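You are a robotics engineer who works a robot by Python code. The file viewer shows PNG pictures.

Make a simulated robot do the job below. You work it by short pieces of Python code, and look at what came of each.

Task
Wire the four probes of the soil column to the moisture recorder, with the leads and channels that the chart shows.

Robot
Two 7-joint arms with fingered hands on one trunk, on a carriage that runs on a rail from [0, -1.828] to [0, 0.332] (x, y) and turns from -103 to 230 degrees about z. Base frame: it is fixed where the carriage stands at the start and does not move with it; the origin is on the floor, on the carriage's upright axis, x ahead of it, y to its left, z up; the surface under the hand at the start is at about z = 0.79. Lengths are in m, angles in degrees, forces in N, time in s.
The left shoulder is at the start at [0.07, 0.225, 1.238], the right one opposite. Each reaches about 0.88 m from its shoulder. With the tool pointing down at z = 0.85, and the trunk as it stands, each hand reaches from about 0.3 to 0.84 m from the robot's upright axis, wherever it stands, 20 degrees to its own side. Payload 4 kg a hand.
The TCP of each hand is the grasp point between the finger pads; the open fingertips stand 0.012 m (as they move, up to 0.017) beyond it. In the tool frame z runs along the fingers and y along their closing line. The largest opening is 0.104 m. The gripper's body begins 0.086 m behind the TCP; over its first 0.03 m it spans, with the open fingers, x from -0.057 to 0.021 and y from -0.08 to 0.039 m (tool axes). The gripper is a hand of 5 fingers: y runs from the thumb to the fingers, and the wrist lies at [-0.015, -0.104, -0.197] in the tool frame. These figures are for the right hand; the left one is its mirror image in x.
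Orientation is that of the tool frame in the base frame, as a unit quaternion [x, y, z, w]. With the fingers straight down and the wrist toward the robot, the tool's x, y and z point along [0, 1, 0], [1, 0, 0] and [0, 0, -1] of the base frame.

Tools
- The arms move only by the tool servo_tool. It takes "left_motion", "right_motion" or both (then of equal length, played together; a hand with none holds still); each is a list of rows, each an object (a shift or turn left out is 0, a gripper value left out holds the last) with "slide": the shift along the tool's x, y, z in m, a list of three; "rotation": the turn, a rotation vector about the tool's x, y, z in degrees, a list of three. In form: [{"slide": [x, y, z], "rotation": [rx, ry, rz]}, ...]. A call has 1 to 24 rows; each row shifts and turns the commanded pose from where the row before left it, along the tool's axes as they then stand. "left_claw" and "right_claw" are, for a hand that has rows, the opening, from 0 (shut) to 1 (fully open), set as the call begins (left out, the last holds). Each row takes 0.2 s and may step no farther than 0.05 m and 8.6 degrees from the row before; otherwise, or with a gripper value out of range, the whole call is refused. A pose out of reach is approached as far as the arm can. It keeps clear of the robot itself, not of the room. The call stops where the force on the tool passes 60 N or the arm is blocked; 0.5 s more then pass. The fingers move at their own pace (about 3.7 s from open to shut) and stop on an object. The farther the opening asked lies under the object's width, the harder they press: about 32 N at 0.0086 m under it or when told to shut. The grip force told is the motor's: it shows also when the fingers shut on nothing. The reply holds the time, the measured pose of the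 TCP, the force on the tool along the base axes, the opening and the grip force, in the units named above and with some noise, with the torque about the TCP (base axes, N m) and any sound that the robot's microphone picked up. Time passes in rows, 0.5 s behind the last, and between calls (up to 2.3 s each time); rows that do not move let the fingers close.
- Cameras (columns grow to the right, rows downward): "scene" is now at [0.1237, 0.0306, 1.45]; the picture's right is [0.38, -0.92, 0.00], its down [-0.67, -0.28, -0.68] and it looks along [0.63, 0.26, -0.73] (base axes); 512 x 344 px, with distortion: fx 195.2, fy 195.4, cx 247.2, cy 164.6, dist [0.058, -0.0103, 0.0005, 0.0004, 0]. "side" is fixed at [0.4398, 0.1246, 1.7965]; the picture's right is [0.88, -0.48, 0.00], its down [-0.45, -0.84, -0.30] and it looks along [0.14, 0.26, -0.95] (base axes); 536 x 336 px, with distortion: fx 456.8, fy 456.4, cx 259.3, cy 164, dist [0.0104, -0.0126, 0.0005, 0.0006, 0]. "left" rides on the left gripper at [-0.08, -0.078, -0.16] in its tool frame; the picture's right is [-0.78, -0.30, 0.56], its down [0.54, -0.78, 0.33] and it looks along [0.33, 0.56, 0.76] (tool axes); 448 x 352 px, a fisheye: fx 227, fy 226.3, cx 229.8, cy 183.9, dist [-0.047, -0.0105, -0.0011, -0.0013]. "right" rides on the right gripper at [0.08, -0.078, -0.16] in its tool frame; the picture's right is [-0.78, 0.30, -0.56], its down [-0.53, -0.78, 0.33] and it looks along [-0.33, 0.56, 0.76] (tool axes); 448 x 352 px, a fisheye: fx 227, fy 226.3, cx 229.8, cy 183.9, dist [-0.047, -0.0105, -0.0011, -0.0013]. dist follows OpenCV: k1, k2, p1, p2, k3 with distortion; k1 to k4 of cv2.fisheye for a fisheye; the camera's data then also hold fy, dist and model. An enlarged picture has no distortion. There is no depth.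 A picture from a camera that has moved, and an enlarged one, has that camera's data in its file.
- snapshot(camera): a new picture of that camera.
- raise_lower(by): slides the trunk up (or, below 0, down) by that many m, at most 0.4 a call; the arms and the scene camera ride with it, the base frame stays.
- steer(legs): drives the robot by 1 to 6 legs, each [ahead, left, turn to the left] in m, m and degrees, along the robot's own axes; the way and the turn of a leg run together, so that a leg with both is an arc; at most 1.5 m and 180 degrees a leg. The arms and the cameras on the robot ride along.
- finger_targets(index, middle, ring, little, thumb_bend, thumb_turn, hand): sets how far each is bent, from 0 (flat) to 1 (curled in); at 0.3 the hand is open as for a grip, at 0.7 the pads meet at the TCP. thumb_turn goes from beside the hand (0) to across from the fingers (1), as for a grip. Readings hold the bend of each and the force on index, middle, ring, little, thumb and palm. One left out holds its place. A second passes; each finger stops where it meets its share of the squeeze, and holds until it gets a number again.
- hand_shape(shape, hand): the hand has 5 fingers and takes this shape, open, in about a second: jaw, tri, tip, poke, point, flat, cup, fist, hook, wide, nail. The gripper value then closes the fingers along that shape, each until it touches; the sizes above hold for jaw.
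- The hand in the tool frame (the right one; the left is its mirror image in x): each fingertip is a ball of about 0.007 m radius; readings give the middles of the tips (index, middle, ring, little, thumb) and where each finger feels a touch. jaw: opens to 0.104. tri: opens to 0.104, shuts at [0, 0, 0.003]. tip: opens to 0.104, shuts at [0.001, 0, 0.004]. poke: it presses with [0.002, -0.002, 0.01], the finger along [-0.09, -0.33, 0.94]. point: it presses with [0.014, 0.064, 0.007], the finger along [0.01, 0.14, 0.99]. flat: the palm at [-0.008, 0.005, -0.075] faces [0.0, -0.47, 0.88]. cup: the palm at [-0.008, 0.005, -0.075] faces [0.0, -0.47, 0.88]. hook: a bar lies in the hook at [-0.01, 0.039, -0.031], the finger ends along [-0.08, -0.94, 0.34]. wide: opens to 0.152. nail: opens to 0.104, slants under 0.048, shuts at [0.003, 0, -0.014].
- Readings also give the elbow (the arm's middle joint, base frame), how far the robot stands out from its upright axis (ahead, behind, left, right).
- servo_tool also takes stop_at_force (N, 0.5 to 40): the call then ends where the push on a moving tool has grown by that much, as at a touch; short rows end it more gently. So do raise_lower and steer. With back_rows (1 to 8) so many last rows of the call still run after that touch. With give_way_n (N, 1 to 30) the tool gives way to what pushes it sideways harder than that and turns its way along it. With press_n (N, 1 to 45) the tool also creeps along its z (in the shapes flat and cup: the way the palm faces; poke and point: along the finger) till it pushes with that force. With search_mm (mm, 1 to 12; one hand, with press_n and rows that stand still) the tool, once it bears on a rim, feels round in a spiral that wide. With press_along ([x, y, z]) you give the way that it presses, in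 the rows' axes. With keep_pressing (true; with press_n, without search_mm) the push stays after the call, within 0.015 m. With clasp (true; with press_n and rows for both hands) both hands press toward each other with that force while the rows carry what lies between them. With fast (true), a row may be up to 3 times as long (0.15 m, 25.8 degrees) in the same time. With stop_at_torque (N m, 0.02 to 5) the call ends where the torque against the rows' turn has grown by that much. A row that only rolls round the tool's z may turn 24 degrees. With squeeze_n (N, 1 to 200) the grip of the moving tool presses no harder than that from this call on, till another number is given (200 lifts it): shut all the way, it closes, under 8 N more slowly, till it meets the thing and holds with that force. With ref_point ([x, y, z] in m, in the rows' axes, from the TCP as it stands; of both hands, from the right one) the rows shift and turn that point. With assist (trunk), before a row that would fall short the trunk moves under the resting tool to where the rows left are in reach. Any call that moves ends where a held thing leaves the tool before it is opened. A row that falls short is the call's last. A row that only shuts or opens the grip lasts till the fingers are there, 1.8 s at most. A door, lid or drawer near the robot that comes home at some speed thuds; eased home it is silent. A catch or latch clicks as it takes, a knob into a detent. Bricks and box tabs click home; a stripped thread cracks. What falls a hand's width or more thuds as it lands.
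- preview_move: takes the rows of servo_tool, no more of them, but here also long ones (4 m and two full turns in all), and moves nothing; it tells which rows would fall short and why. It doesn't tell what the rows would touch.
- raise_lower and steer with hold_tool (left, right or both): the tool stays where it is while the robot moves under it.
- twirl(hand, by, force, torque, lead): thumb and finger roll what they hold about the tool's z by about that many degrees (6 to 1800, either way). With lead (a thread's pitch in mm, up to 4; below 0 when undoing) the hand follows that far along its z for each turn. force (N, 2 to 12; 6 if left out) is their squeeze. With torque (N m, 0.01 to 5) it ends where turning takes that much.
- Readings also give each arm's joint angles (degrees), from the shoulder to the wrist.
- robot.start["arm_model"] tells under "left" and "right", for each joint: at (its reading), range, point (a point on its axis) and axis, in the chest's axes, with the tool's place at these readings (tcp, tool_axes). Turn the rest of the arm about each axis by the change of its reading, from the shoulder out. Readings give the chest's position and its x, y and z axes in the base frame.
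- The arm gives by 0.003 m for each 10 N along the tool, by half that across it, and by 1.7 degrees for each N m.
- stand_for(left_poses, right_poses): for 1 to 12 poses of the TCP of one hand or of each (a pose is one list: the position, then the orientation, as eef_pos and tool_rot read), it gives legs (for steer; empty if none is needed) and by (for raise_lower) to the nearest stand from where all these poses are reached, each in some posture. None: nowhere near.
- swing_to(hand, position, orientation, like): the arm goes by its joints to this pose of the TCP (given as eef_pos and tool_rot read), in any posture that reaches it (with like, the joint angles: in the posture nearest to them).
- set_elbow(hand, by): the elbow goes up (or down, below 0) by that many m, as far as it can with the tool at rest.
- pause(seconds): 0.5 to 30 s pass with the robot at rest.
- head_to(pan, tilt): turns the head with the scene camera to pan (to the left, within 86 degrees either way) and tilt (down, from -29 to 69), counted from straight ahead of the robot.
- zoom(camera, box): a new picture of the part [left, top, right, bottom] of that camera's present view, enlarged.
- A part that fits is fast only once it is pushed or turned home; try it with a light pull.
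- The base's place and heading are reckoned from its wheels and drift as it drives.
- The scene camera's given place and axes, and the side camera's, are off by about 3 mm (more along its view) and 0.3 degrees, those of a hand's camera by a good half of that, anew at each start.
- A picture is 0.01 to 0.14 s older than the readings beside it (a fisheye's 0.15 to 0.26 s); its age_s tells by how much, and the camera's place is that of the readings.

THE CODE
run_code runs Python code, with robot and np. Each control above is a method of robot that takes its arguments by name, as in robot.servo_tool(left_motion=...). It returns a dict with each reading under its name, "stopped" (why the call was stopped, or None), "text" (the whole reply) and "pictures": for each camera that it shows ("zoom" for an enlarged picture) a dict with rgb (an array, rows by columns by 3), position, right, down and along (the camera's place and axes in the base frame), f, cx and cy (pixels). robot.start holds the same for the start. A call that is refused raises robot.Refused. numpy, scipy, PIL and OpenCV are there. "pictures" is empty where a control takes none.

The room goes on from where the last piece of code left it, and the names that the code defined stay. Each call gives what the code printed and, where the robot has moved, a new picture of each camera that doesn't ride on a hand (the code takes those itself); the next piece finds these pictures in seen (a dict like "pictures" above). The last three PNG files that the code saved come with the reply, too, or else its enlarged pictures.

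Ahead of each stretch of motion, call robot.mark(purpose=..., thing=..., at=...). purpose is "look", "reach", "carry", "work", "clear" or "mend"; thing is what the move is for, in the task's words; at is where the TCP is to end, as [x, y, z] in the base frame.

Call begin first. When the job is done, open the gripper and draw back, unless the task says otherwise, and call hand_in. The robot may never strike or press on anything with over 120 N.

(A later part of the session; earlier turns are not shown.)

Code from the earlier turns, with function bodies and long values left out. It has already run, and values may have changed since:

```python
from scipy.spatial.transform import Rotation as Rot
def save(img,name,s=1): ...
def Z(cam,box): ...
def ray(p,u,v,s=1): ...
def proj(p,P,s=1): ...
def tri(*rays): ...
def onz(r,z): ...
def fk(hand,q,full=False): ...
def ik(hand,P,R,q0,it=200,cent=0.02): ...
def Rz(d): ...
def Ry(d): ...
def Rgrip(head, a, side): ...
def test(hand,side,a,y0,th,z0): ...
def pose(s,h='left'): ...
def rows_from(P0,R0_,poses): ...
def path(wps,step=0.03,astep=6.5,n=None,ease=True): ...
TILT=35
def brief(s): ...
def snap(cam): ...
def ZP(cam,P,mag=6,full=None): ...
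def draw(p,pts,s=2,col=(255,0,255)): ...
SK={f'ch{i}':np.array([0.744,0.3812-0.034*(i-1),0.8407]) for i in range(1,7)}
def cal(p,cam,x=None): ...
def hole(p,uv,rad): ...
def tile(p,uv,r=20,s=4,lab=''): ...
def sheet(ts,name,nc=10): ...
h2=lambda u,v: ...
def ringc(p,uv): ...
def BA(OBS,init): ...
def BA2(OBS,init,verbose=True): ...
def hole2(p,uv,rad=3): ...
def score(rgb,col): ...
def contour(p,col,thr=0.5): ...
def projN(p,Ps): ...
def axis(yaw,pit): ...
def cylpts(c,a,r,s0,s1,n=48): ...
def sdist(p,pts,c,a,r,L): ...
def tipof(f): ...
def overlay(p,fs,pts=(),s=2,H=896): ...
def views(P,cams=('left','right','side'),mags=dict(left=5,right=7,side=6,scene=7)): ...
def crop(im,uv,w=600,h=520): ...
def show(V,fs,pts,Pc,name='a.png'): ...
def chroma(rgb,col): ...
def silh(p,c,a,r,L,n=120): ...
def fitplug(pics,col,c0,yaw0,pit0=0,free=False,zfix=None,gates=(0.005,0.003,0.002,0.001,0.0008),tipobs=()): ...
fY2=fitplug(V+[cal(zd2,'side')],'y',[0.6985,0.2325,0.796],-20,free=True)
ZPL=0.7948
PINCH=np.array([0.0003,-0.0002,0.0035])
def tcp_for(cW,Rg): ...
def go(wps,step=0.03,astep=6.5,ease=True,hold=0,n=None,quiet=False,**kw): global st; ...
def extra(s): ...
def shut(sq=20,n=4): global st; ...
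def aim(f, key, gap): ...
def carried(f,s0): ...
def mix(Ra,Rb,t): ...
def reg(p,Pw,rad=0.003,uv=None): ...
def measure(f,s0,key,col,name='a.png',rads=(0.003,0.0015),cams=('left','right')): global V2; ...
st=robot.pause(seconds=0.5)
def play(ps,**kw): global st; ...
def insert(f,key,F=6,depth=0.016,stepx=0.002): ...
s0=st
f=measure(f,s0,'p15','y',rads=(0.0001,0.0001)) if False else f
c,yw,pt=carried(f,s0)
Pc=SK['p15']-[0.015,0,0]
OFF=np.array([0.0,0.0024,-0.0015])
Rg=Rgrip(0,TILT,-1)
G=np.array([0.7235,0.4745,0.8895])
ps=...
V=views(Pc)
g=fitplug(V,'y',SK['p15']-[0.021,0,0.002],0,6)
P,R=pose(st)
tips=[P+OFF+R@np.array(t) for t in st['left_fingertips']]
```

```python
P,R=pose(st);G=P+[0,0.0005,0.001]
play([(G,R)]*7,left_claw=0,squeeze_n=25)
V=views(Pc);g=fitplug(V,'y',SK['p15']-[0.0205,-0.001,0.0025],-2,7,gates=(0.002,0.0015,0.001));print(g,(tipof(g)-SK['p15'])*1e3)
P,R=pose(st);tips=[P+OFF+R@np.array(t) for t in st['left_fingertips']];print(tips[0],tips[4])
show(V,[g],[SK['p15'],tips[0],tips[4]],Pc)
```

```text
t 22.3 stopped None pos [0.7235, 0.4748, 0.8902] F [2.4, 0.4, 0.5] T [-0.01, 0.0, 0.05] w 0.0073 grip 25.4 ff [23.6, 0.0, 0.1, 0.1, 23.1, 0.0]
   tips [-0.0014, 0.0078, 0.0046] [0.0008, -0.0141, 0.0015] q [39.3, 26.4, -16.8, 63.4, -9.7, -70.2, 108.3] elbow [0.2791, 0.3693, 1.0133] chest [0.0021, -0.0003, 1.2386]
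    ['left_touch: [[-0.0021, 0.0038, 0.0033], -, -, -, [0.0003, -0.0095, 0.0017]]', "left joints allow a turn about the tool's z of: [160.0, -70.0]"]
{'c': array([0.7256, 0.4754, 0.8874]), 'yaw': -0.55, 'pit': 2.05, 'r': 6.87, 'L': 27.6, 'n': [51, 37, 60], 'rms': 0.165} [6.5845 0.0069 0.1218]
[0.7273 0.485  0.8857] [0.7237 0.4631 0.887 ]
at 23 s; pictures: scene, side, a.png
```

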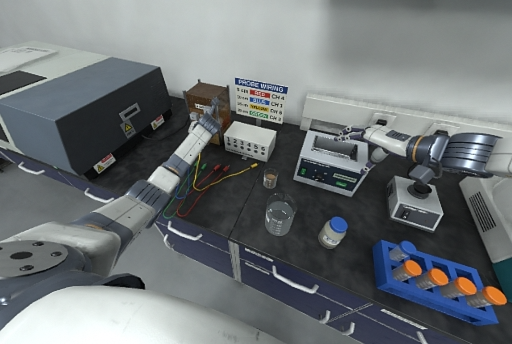

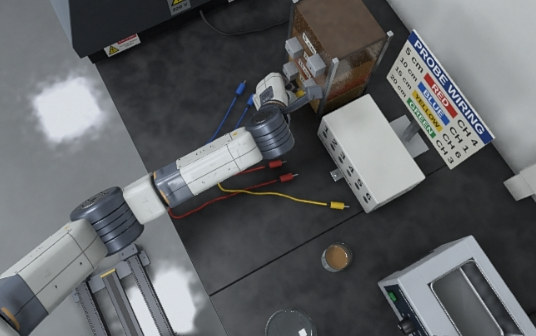

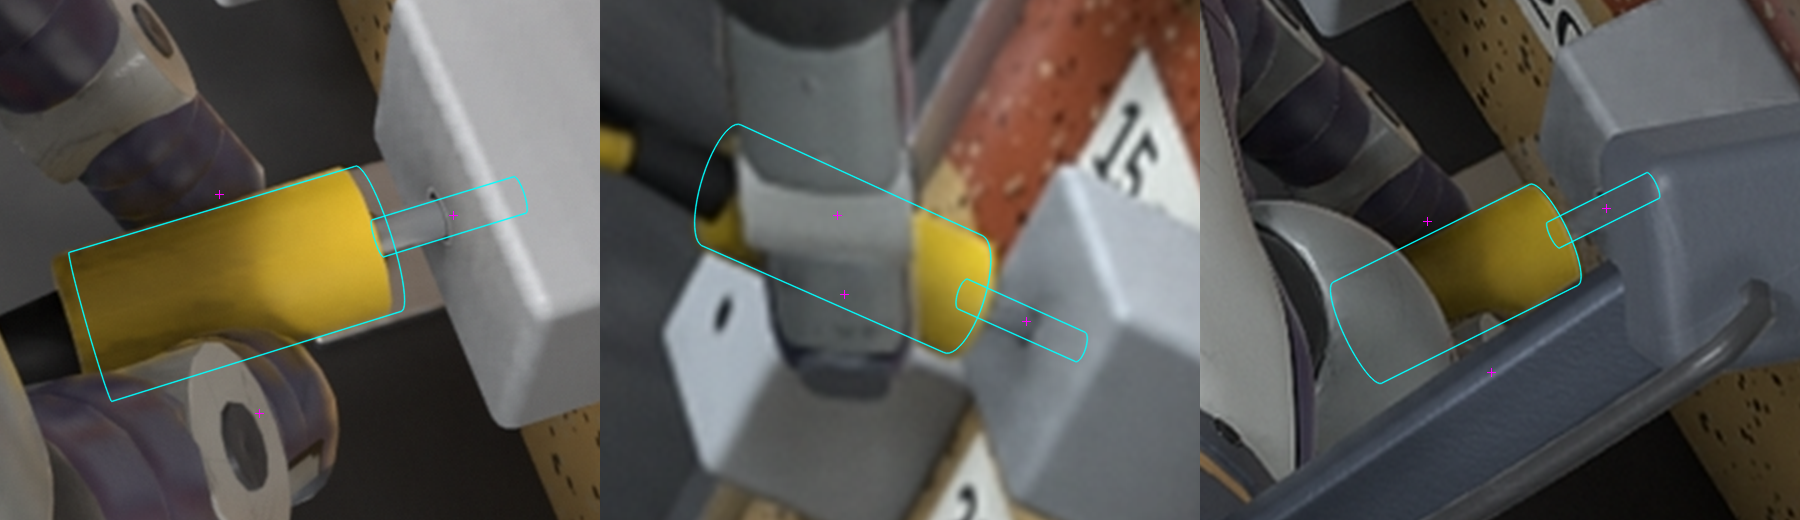

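```python
P,R=pose(st);D=Ry(4.5);H=SK['p15']-OFF;G=H+D@(P-H);Rt=D@R
robot.mark(purpose='work',thing='yellow plug into the 15 cm probe',at=(G+[0.009,0,0]).tolist())
play([(G+[0.001,0,0],Rt)]+[(G+[0.001+0.0015*(i+1),0,0],Rt) for i in range(10)],stop_at_force=15)
V=views(Pc);show(V,[],[SK['p15']],Pc)
```

```text
t 24.9 stopped stopped in row 9 (left hand): the force on the tool changed by as much as was asked; the commanded pose now lies on the row's line, as far along as the tool got pos [0.7262, 0.4769, 0.8901] F [-6.3, -1.6, 1.0] T [0.0, 0.0, -0.03] w 0.0067 grip 24.9 ff [23.5, 0.0, 0.0, 0.1, 24.7, 0.0]
   tips [-0.0014, 0.0078, 0.0046] [0.0021, -0.0159, 0.0019] q [43.5, 25.2, -17.5, 58.2, -9.0, -73.0, 104.3] elbow [0.2973, 0.3653, 1.0253] chest [-0.0007, 0.0, 1.2394]
    ['left_touch: [[-0.001, 0.0026, 0.0028], -, -, -, [0.0008, -0.0097, 0.0022]]', "left joints allow a turn about the tool's z of: [90.0, -50.0]", "stopped in row 9 (left hand): the force on the tool changed by as much as was asked; the commanded pose now lies on the row's line, as far along as the tool got"]
at 25 s; pictures: scene, side, a.png
```

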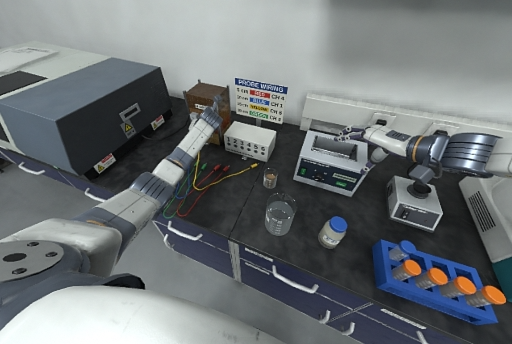

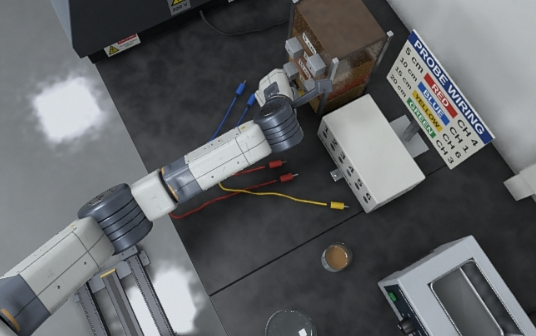

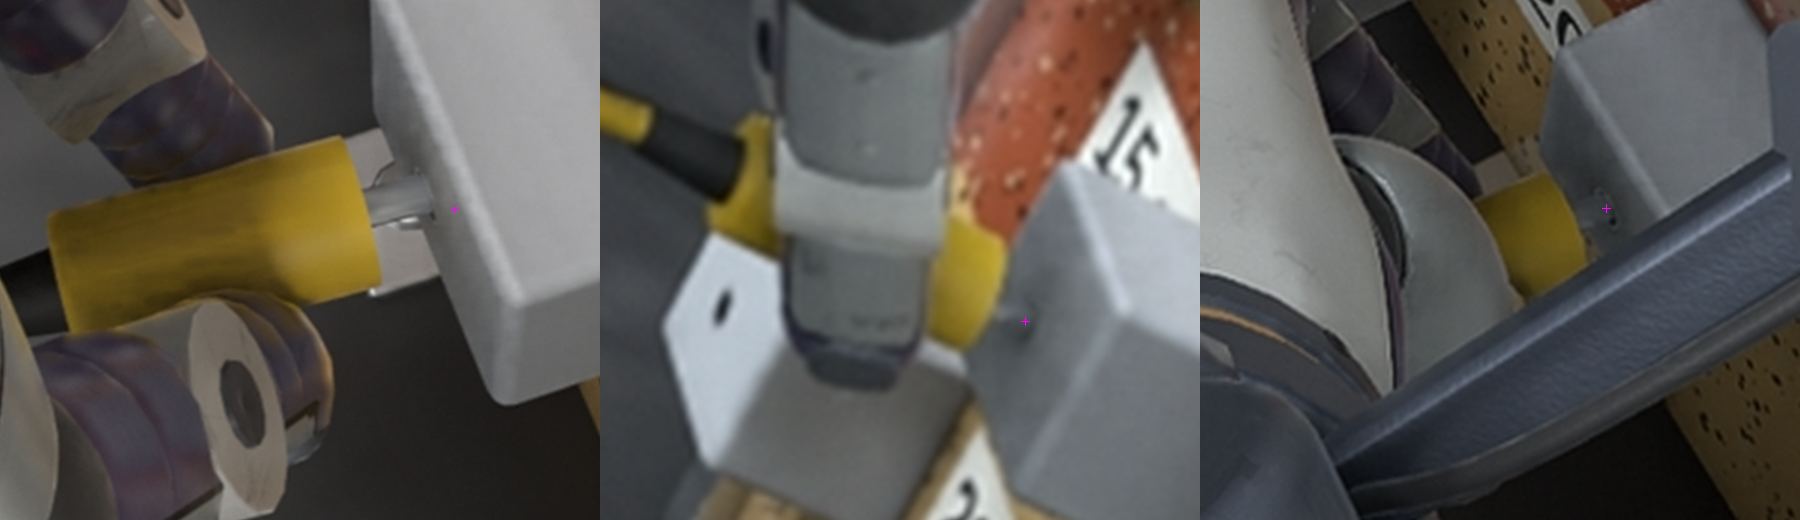

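```python
pl_=ZP('left',Pc,4);pl_=cal(pl_,'left')
q=reg(pl_,SK['p20'],0.004)
V2=[q,V[1],V[2]]
g=fitplug(V2,'y',SK['p15']-[0.0195,-0.001,0.0],-3,0,gates=(0.003,0.002,0.0015,0.001));print(g,(tipof(g)-SK['p15'])*1e3)
g1=fitplug(V2[:1],'y',g['c'],g['yaw'],g['pit'],gates=(0.003,0.002,0.0015,0.001));print(g1)
g2=fitplug(V2[1:],'y',g['c'],g['yaw'],g['pit'],gates=(0.002,0.0015,0.001));print(g2)
show(V2,[g],[SK['p15']],Pc)
P,R=pose(st);print(Rot.from_matrix(R@Rt.T).as_rotvec(degrees=True),P-G)
z=ZP('left',SK['p15']-[0.005,0,0],12);save(z['rgb'],'b.png',2)
```

```text
reg mm [-8.53  2.56]
{'c': array([0.7285, 0.4782, 0.888 ]), 'yaw': -15.32, 'pit': 6.27, 'r': 6.87, 'L': 27.6, 'n': [23, 52, 37], 'rms': 0.206} [ 8.3458 -4.1733  2.7507]
{'c': array([0.7266, 0.4946, 0.8553]), 'yaw': -12.02, 'pit': 15.83, 'r': 6.87, 'L': 27.6, 'n': [60], 'rms': 0.145}
{'c': array([0.727 , 0.4763, 0.8887]), 'yaw': -3.19, 'pit': 0.94, 'r': 6.87, 'L': 27.6, 'n': [48, 45], 'rms': 0.151}
[0.0196 0.3963 0.3666] [ 0.0026  0.0021 -0.0019]
at 25 s; pictures: a.png, b.png
```

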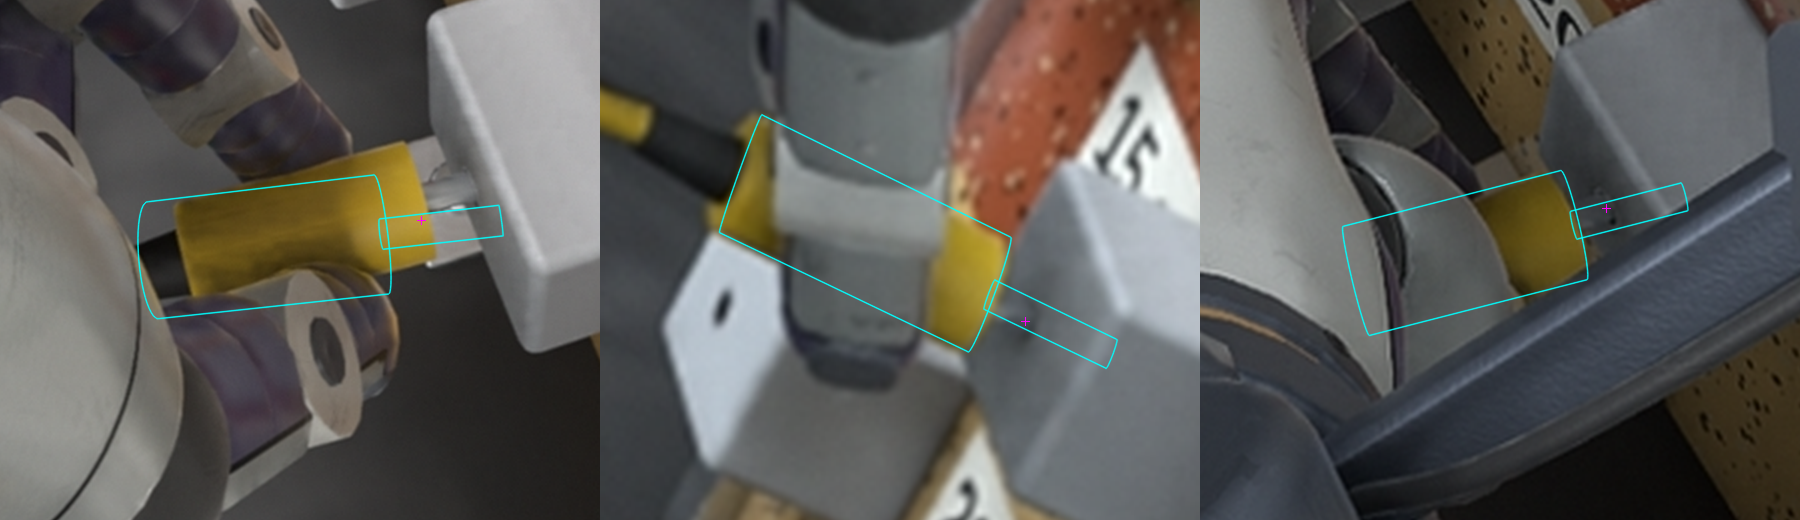

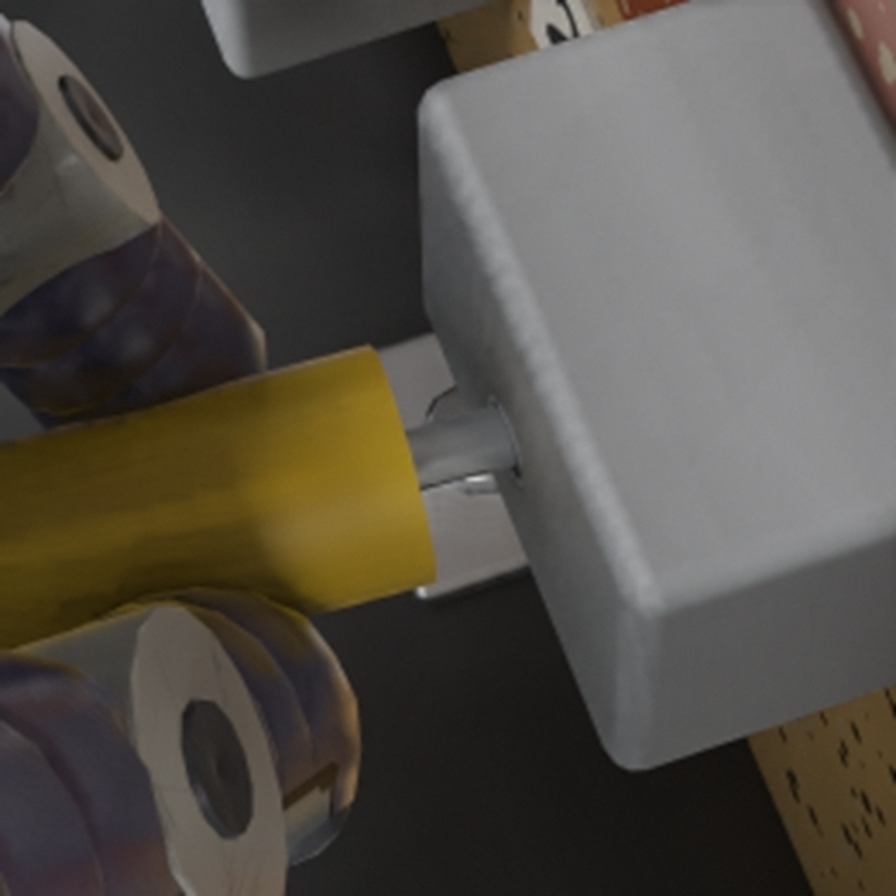

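```python
def shiftcam(p,e):
    q=dict(p);q['position']=p['position']-e[0]*p['right']-e[1]*p['down'];return q
zc_=cal(z,'left');d=(SK['p15']-zc_['position'])@zc_['along'];e=(h2(505,440)-proj(zc_,SK['p15']))*d/zc_['f'];print(e)
V2=[shiftcam(V[0],e),V[1],V[2]]
g=fitplug(V2,'y',g2['c'],-5,0,gates=(0.003,0.002,0.0015,0.001));print(g,(tipof(g)-SK['p15'])*1e3)
show(V2,[g],[SK['p15']],Pc)
```

```text
[-0.0026 -0.0012]
{'c': array([0.7269, 0.4765, 0.8888]), 'yaw': -5.01, 'pit': 2.17, 'r': 6.87, 'L': 27.6, 'n': [86, 49, 44], 'rms': 0.159} [ 7.8228 -0.9957  1.5553]
at 25 s; pictures: a.png
```

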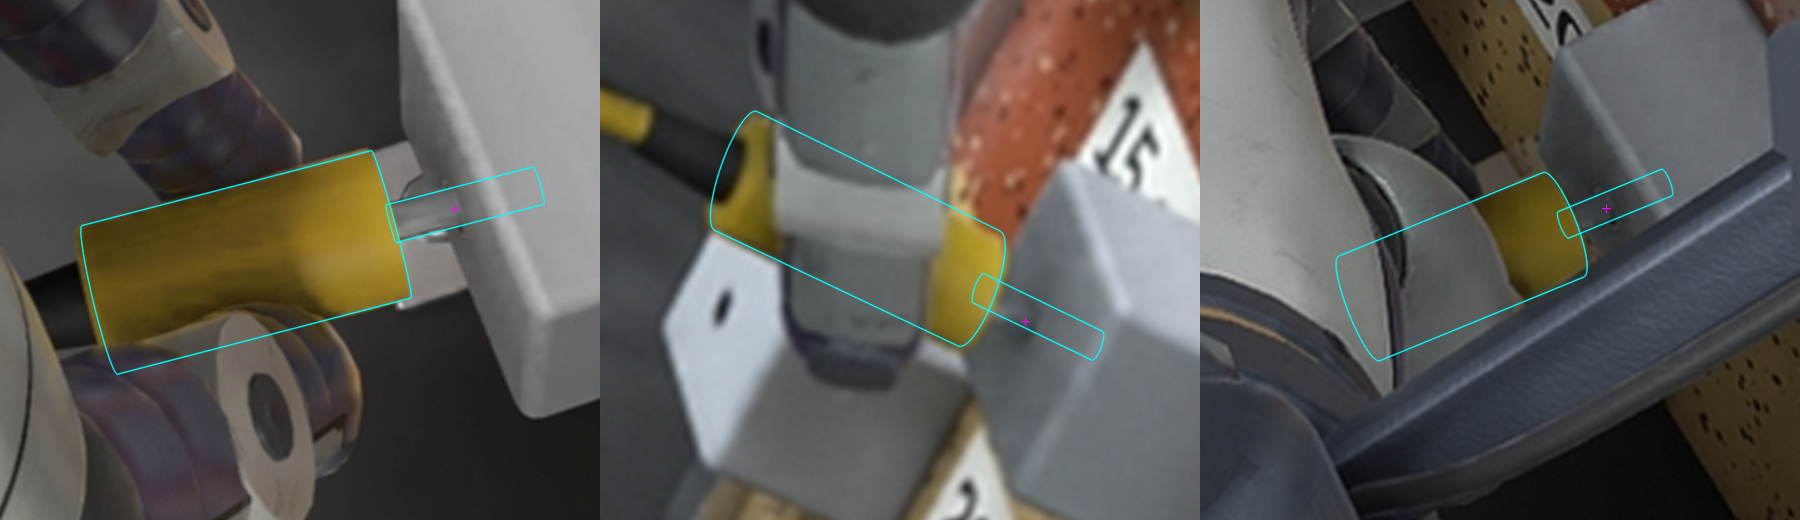

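```python
P,R=pose(st);D=Rz(4.5);H=SK['p15']-OFF;G=H+D@(P-H)+[0,-0.0005,0];Rt=D@R
play([(G,Rt)]*6,press_n=18,press_along=(Rt.T@[1.,0,0]).tolist(),squeeze_n=30)
V=views(Pc);show(V,[],[SK['p15']],Pc)
```

```text
t 26.4 stopped None pos [0.7329, 0.4747, 0.8904] F [-10.0, 0.0, -0.8] T [0.04, -0.01, 0.0] w 0.006 grip 30.8 ff [28.8, 0.0, 0.1, 0.1, 29.1, 0.0]
   tips [-0.0014, 0.0078, 0.0046] [0.0019, -0.0141, 0.0018] q [46.5, 22.9, -17.9, 53.3, -12.1, -74.2, 108.2] elbow [0.3085, 0.3508, 1.0375] chest [-0.0018, 0.0003, 1.2402]
    ['left_touch: [[-0.0007, 0.0038, 0.0031], -, -, -, [0.0013, -0.0102, 0.0009]]', "left joints allow a turn about the tool's z of: [100.0, -40.0]", 'heard: snap']
at 26 s; pictures: scene, side, a.png
```

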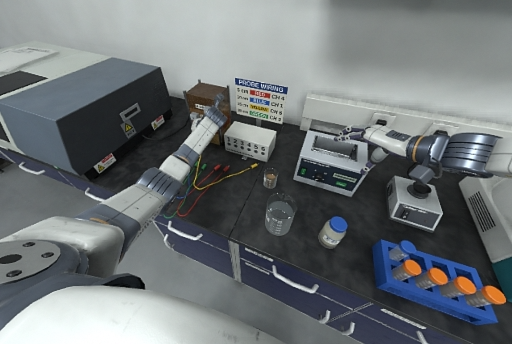

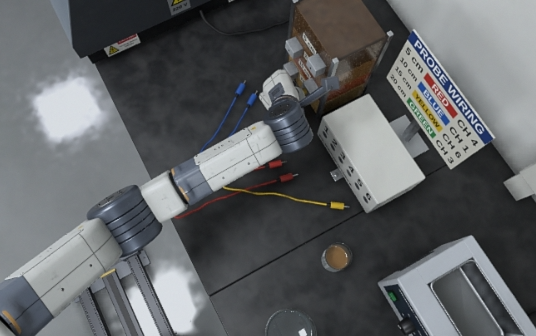

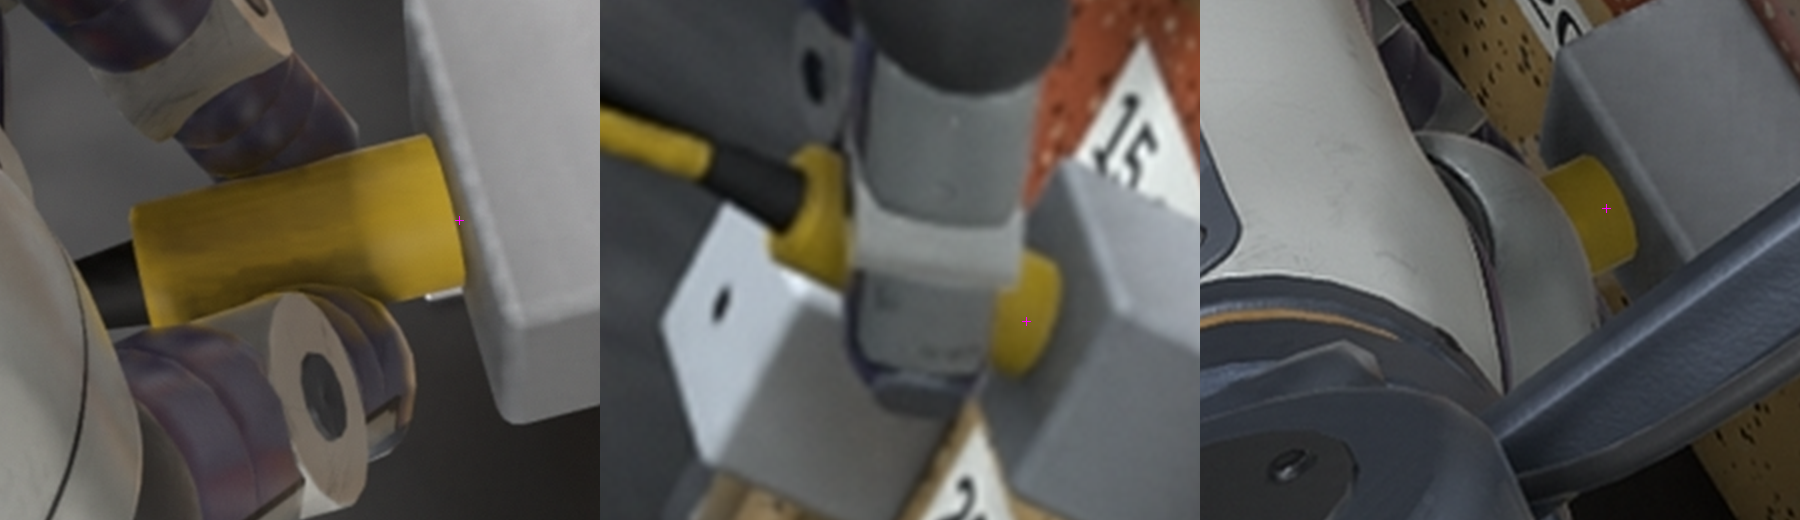

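```python
def pull(F=2.5,n=5):
    P,R=pose(st);play([(P,R)]*n,press_n=F,press_along=(R.T@[-1.,0,0]).tolist());print('   moved mm',((pose(st)[0]-P)*1e3).round(1))
pull()
V=views(Pc);g=fitplug(V[1:],'y',SK['p15']-[0.014,0,0],0,0,gates=(0.002,0.0015,0.001));print(g,(tipof(g)-SK['p15'])*1e3);show(V,[g],[SK['p15']],Pc)
```

```text
t 27.5 stopped None pos [0.7296, 0.4753, 0.8904] F [4.8, 0.1, -1.5] T [-0.01, -0.01, -0.08] w 0.006 grip 29.9 ff [27.3, 0.0, 0.1, 0.1, 27.6, 0.0]
   tips [-0.0018, 0.0069, 0.0045] [-0.002, -0.0135, 0.0018] q [44.7, 23.5, -17.4, 56.5, -11.7, -75.0, 108.0] elbow [0.3065, 0.3541, 1.0307] chest [0.0013, -0.0002, 1.2391]
    ['left_touch: [[-0.0018, 0.0035, 0.003], -, -, -, [-0.0022, -0.0107, 0.0017]]', "left joints allow a turn about the tool's z of: [100.0, -40.0]"]
   moved mm [-3.3  0.6  0. ]
{'c': array([0.7329, 0.4732, 0.8898]), 'yaw': 5.94, 'pit': -2.9, 'r': 6.87, 'L': 27.6, 'n': [55, 41], 'rms': 0.146} [13.7089  0.9369  0.0544]
at 28 s; pictures: scene, side, a.png
```

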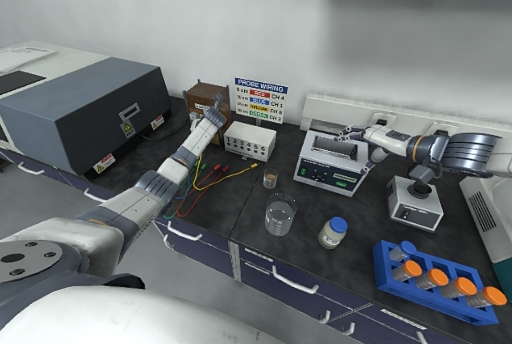

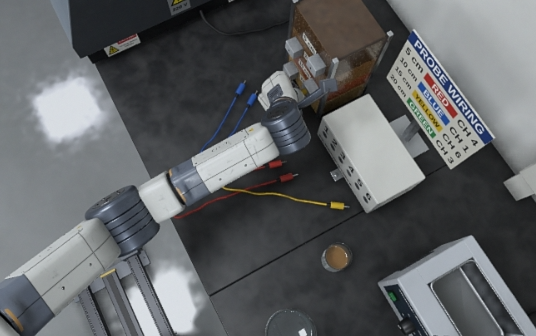

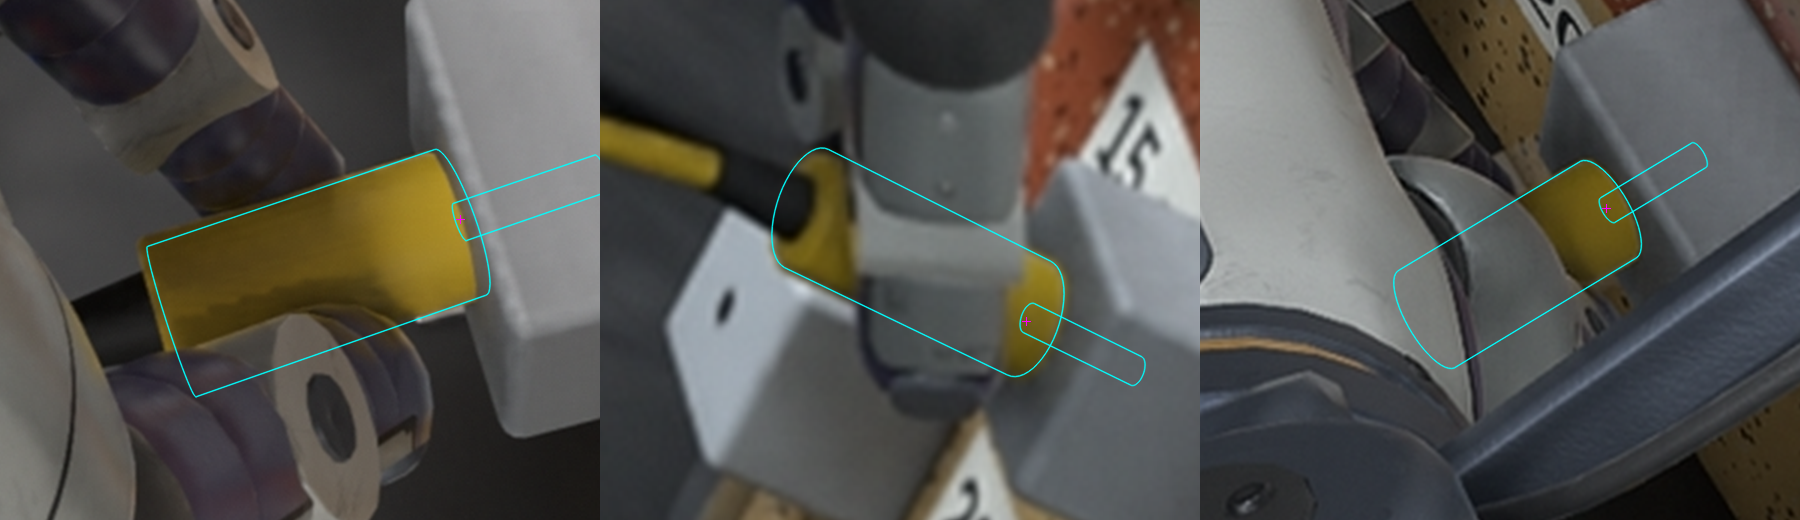

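```python
def lying(c0,yaw0,col,cams=('side','right','scene'),name='a.png'):
    c0=np.array([c0[0],c0[1],ZPL]);V=views(c0,cams);f=fitplug(V,col,c0,yaw0,0,zfix=ZPL);print(f);show(V,[f],[],f['c'],name);return f
fY2=lying(fY2['c'],-30,'y')
save(Z('scene',[150,130,290,225])['rgb'],'b.png',3)
```

```text
{'c': array([0.6994, 0.2327, 0.7948]), 'yaw': -34.73, 'pit': -0.0, 'r': 6.87, 'L': 27.6, 'n': [118, 120, 108], 'rms': 0.157}
at 28 s; pictures: a.png, b.png
```

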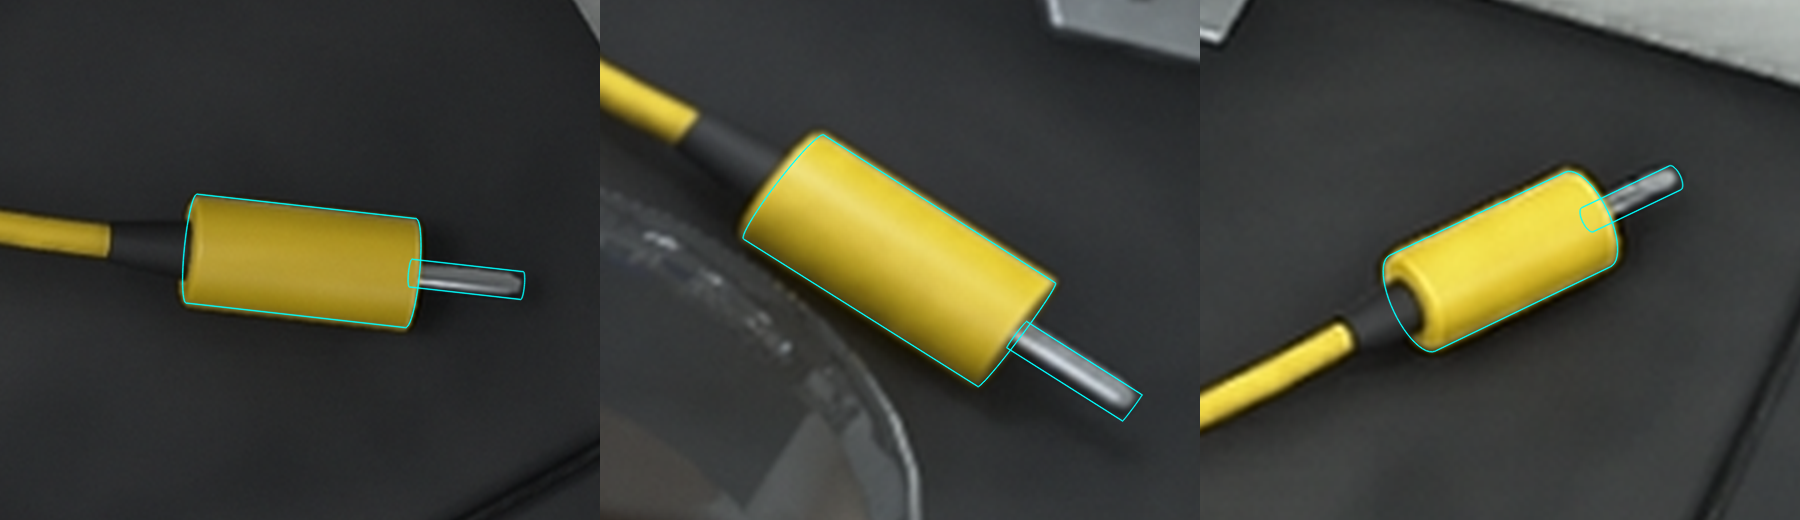

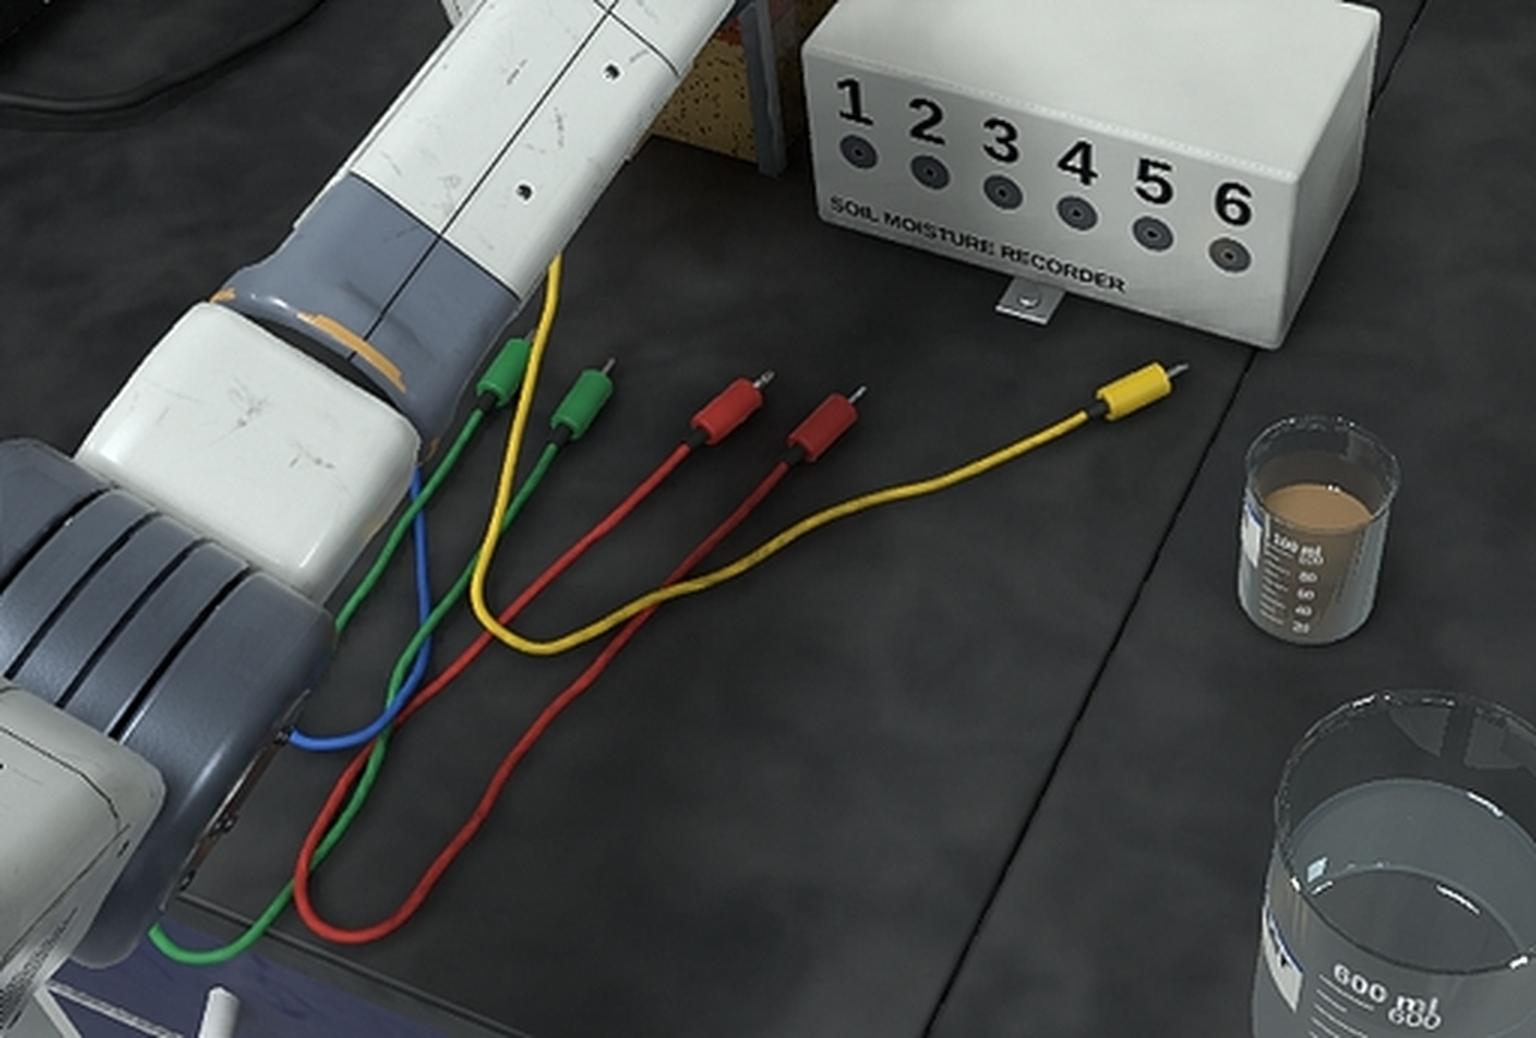

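```python
ZT=0.8022
def grasp_pose(f,tilt=TILT,back=0.0):
    Rg=Rgrip(f['yaw'],tilt,-1);G=f['c']-back*axis(f['yaw'],0)-np.array([0.0003,0.002,0])-Rg@PINCH;G[2]=ZT;return G,Rg
def release(thing,d=(-0.012,0,0.03),claw=0.25):
    P,R=pose(st);d=np.array(d)
    robot.mark(purpose='clear',thing=thing,at=(P+d).tolist())
    play([(P,R),(P,R),(P+d*0.08,R),(P+d*0.3,R),(P+d*0.62,R),(P+d,R)],left_claw=claw)
def tail(G,Rg): return [(G+[0,0,z],Rg) for z in (0.013,0.007,0.003,0.0005)]
def check_around(f,name='a.png'):
    P,R=pose(st);tips=[P+OFF+R@np.array(st['left_fingertips'][i]) for i in (0,4)]
    V=views(f['c']);show(V,[f],tips,f['c'],name);return V
release('yellow plug in the 15 cm probe')
G,Rg=grasp_pose(fY2);P,R=pose(st)
robot.mark(purpose='reach',thing='yellow lead, second plug',at=G.tolist())
ps=path([(P,R),(np.array([0.70,0.40,0.915]),mix(R,Rg,0.3)),(G+[-0.008,0.03,0.06],mix(R,Rg,0.92)),(G+[0,0,0.022],Rg)],step=0.028)+tail(G,Rg)
play(ps);print(pose(st)[0]-G)
check_around(fY2);
```

```text
t 30.4 stopped None pos [0.715, 0.4735, 0.9211] F [-0.2, -0.1, 0.0] T [0.02, -0.01, 0.01] w 0.0245 grip 0.0 ff [0.0, 0.0, 0.1, 0.1, 0.0, 0.1]
   tips [0.0002, 0.0211, 0.004] [-0.0001, -0.0208, 0.0034] q [43.1, 25.3, -15.8, 64.5, -10.5, -80.7, 105.4] elbow [0.2964, 0.3635, 1.0271] chest [-0.0003, -0.0008, 1.2397]
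    ["left joints allow a turn about the tool's z of: [100.0, -60.0]"]
t 34.2 stopped None pos [0.7001, 0.2338, 0.8024] F [0.7, 0.2, 2.4] T [-0.01, 0.01, 0.0] w 0.0247 grip 0.1 ff [0.9, 0.1, 0.0, 0.0, 1.3, 0.0]
   tips [0.0002, 0.0211, 0.004] [-0.0013, -0.021, 0.0029] q [27.0, 17.7, -27.5, 75.1, -7.9, -56.1, 98.0] elbow [0.233, 0.3201, 0.9595] chest [-0.0007, -0.0006, 1.2394]
    ['left_touch: [[0.0047, 0.0217, 0.0122], -, -, -, [0.005, -0.023, 0.0123]]', "left joints allow a turn about the tool's z of: [150.0, -110.0]"]
[0.0023 0.002  0.0002]
at 34 s; pictures: scene, side, a.png
```

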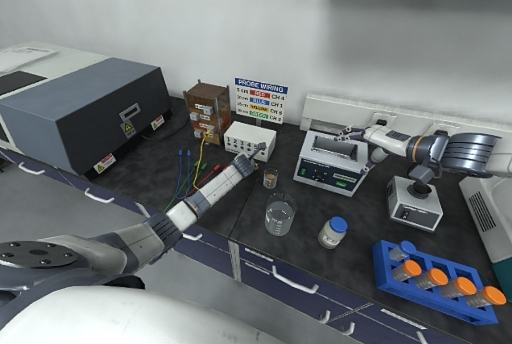

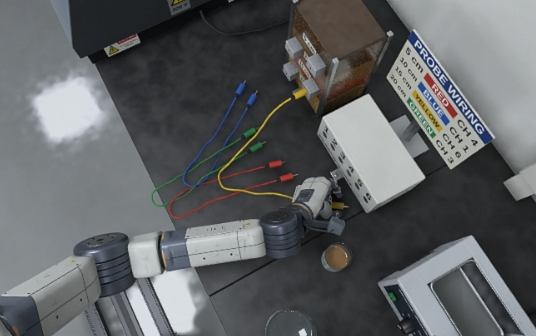

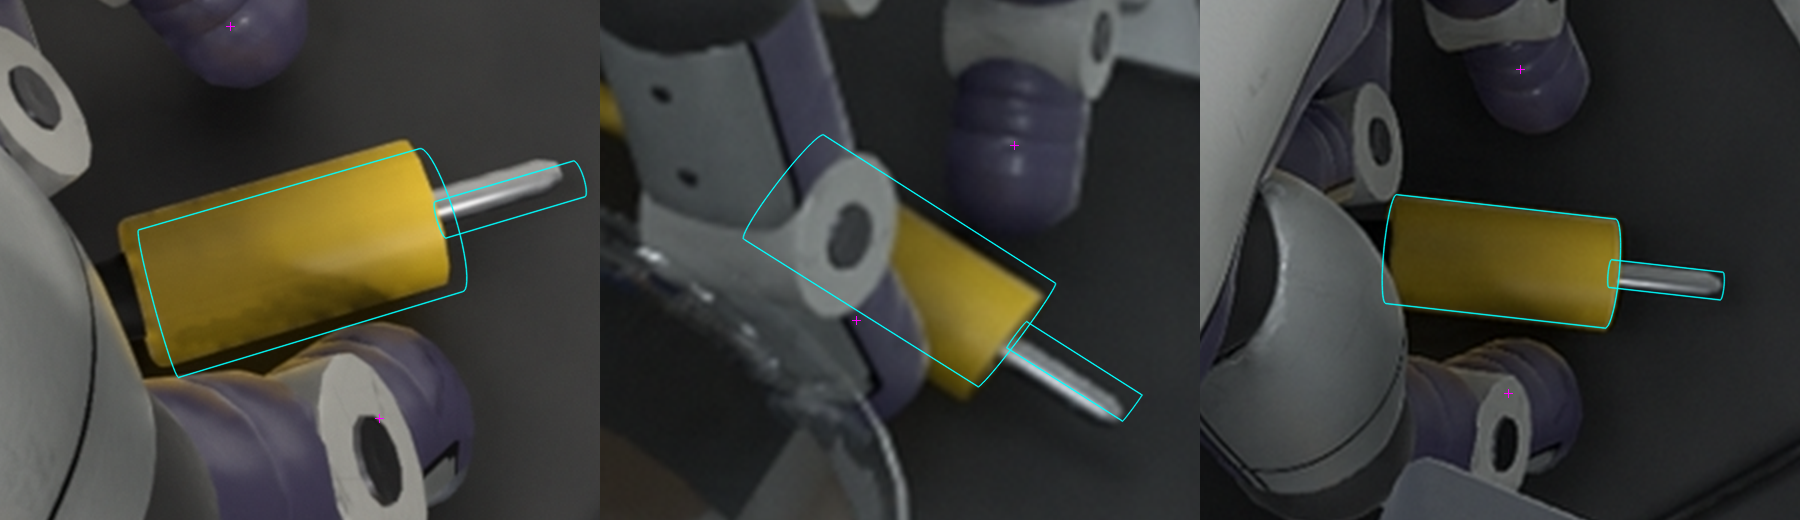

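```python
def shut(G,sq=12,pr=7,n=5):
    P,R=pose(st);Q=np.array([G[0],G[1],P[2]])
    return play([(Q,R)]*n,left_claw=0,squeeze_n=sq,press_n=pr,press_along=(R.T@[0,0,-1.]).tolist())
shut(G+[0.0005,0,0])
V=views(fY2['c']);f=fitplug(V[2:],'y',fY2['c'],fY2['yaw'],zfix=ZPL);print(f);show(V,[f],[],f['c'])
```

```text
t 35.7 stopped None pos [0.6978, 0.2303, 0.8004] F [-1.7, -0.1, 5.6] T [-0.04, 0.01, -0.02] w 0.0099 grip 13.0 ff [10.6, 0.1, 0.1, 0.0, 14.4, 0.1]
   tips [-0.0019, 0.0101, 0.0045] [-0.0016, -0.0121, 0.0029] q [26.6, 17.6, -27.5, 75.3, -8.2, -56.0, 98.3] elbow [0.2325, 0.3204, 0.9563] chest [-0.0014, -0.0001, 1.2405]
    ['left_touch: [[-0.0013, 0.0059, 0.0051], -, -, -, [-0.0014, -0.0086, 0.0056]]', "left joints allow a turn about the tool's z of: [150.0, -110.0]"]
{'c': array([0.6989, 0.2315, 0.7948]), 'yaw': -36.33, 'pit': 0.0, 'r': 6.87, 'L': 27.6, 'n': [91], 'rms': 0.143}
at 36 s; pictures: scene, side, a.png
```

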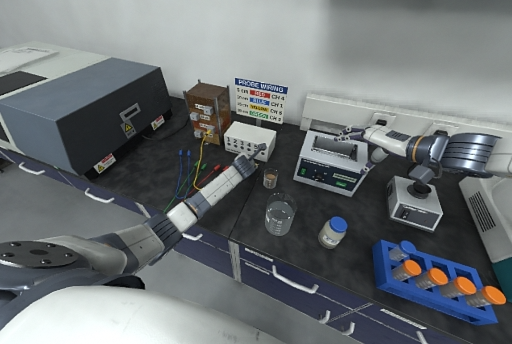

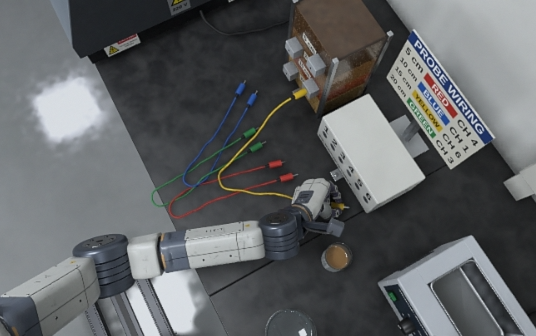

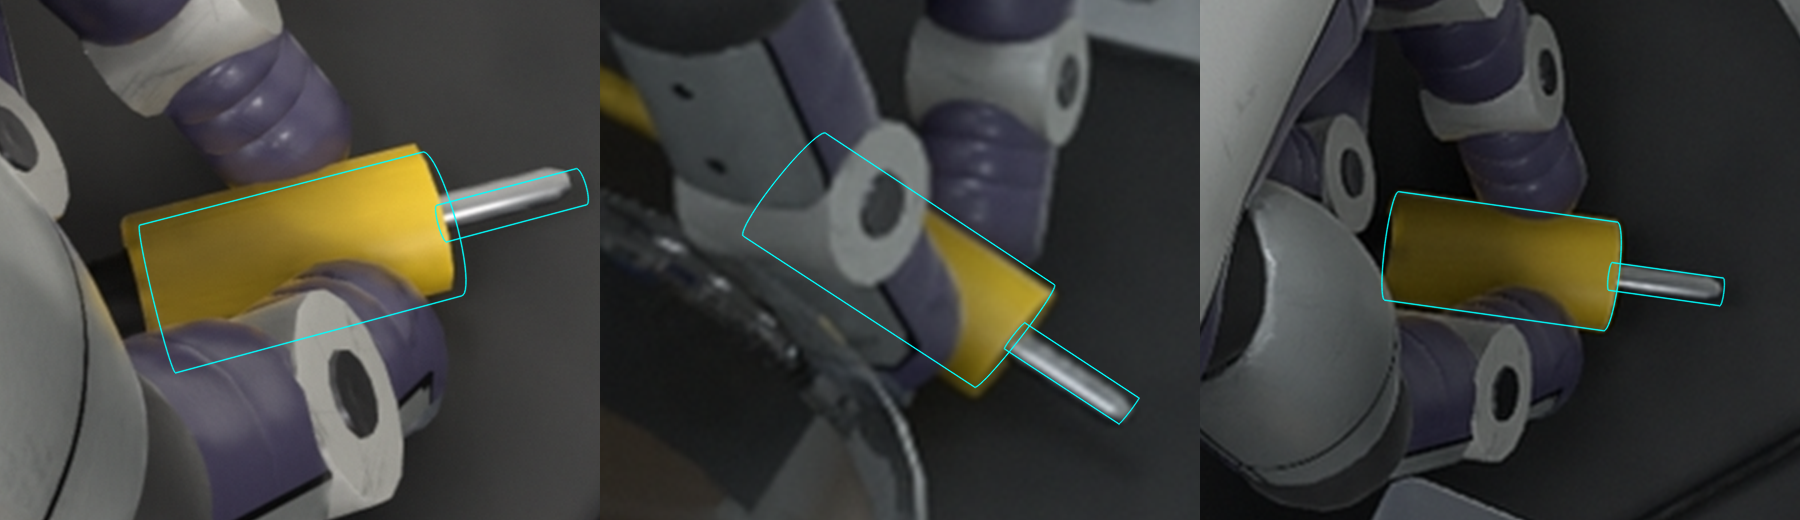

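```python
s0=st;P,R=pose(st);Pt,Rt=aim(f,'ch6',0.004)
robot.mark(purpose='carry',thing='yellow lead to channel 6',at=Pt.tolist())
go([(P+[-0.001,0,0.014],R),(P+[0.0,-0.008,0.038],mix(R,Rt,0.4)),(Pt+[-0.008,0.001,0],mix(R,Rt,0.97)),(Pt,Rt)],step=0.012,astep=5,hold=3)
print(extra(st))
f=measure(f,s0,'ch6','y',rads=(0.004,0.0015))
def inhand(f):
    P,R=pose(st);m=P+OFF+R@(np.array(st['left_fingertips'][0])+st['left_fingertips'][4])/2;print('plug - pinch mm',((f['c']-m)*1e3).round(1))
inhand(f)
```

```text
t 37.2 stopped stopped in row 6 (left hand): the held thing left the tool; the commanded pose is now the measured one pos [0.6992, 0.2235, 0.8343] F [0.5, -0.5, 0.1] T [0.07, -0.03, 0.0] w 0.0005 grip 0.0 ff [0.0, 0.0, 0.0, 0.1, 0.0, 0.0]
   tips [-0.0004, 0.0056, 0.004] [-0.0001, -0.0097, 0.0023] q [28.2, 11.6, -25.5, 77.8, -18.7, -69.8, 106.8] elbow [0.242, 0.2849, 0.9522] chest [0.001, -0.0011, 1.2398]
   err mm [-17.2  14.9  -9. ] deg [  0.     0.03 -23.44]
["left joints allow a turn about the tool's z of: [360.0, -120.0]", 'stopped in row 6 (left hand): the held thing left the tool; the commanded pose is now the measured one']
reg mm [-0.5  -3.42]
reg mm [ 0.29 -0.06]
{'c': array([0.6954, 0.234 , 0.8212]), 'yaw': -29.67, 'pit': -12.49, 'r': 6.87, 'L': 27.6, 'n': [10, 8], 'rms': 0.167} tip-hole mm [-29.33  10.28 -22.47]
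plug - pinch mm [-4.9 10.7 -9.2]
at 37 s; pictures: scene, side, a.png
```

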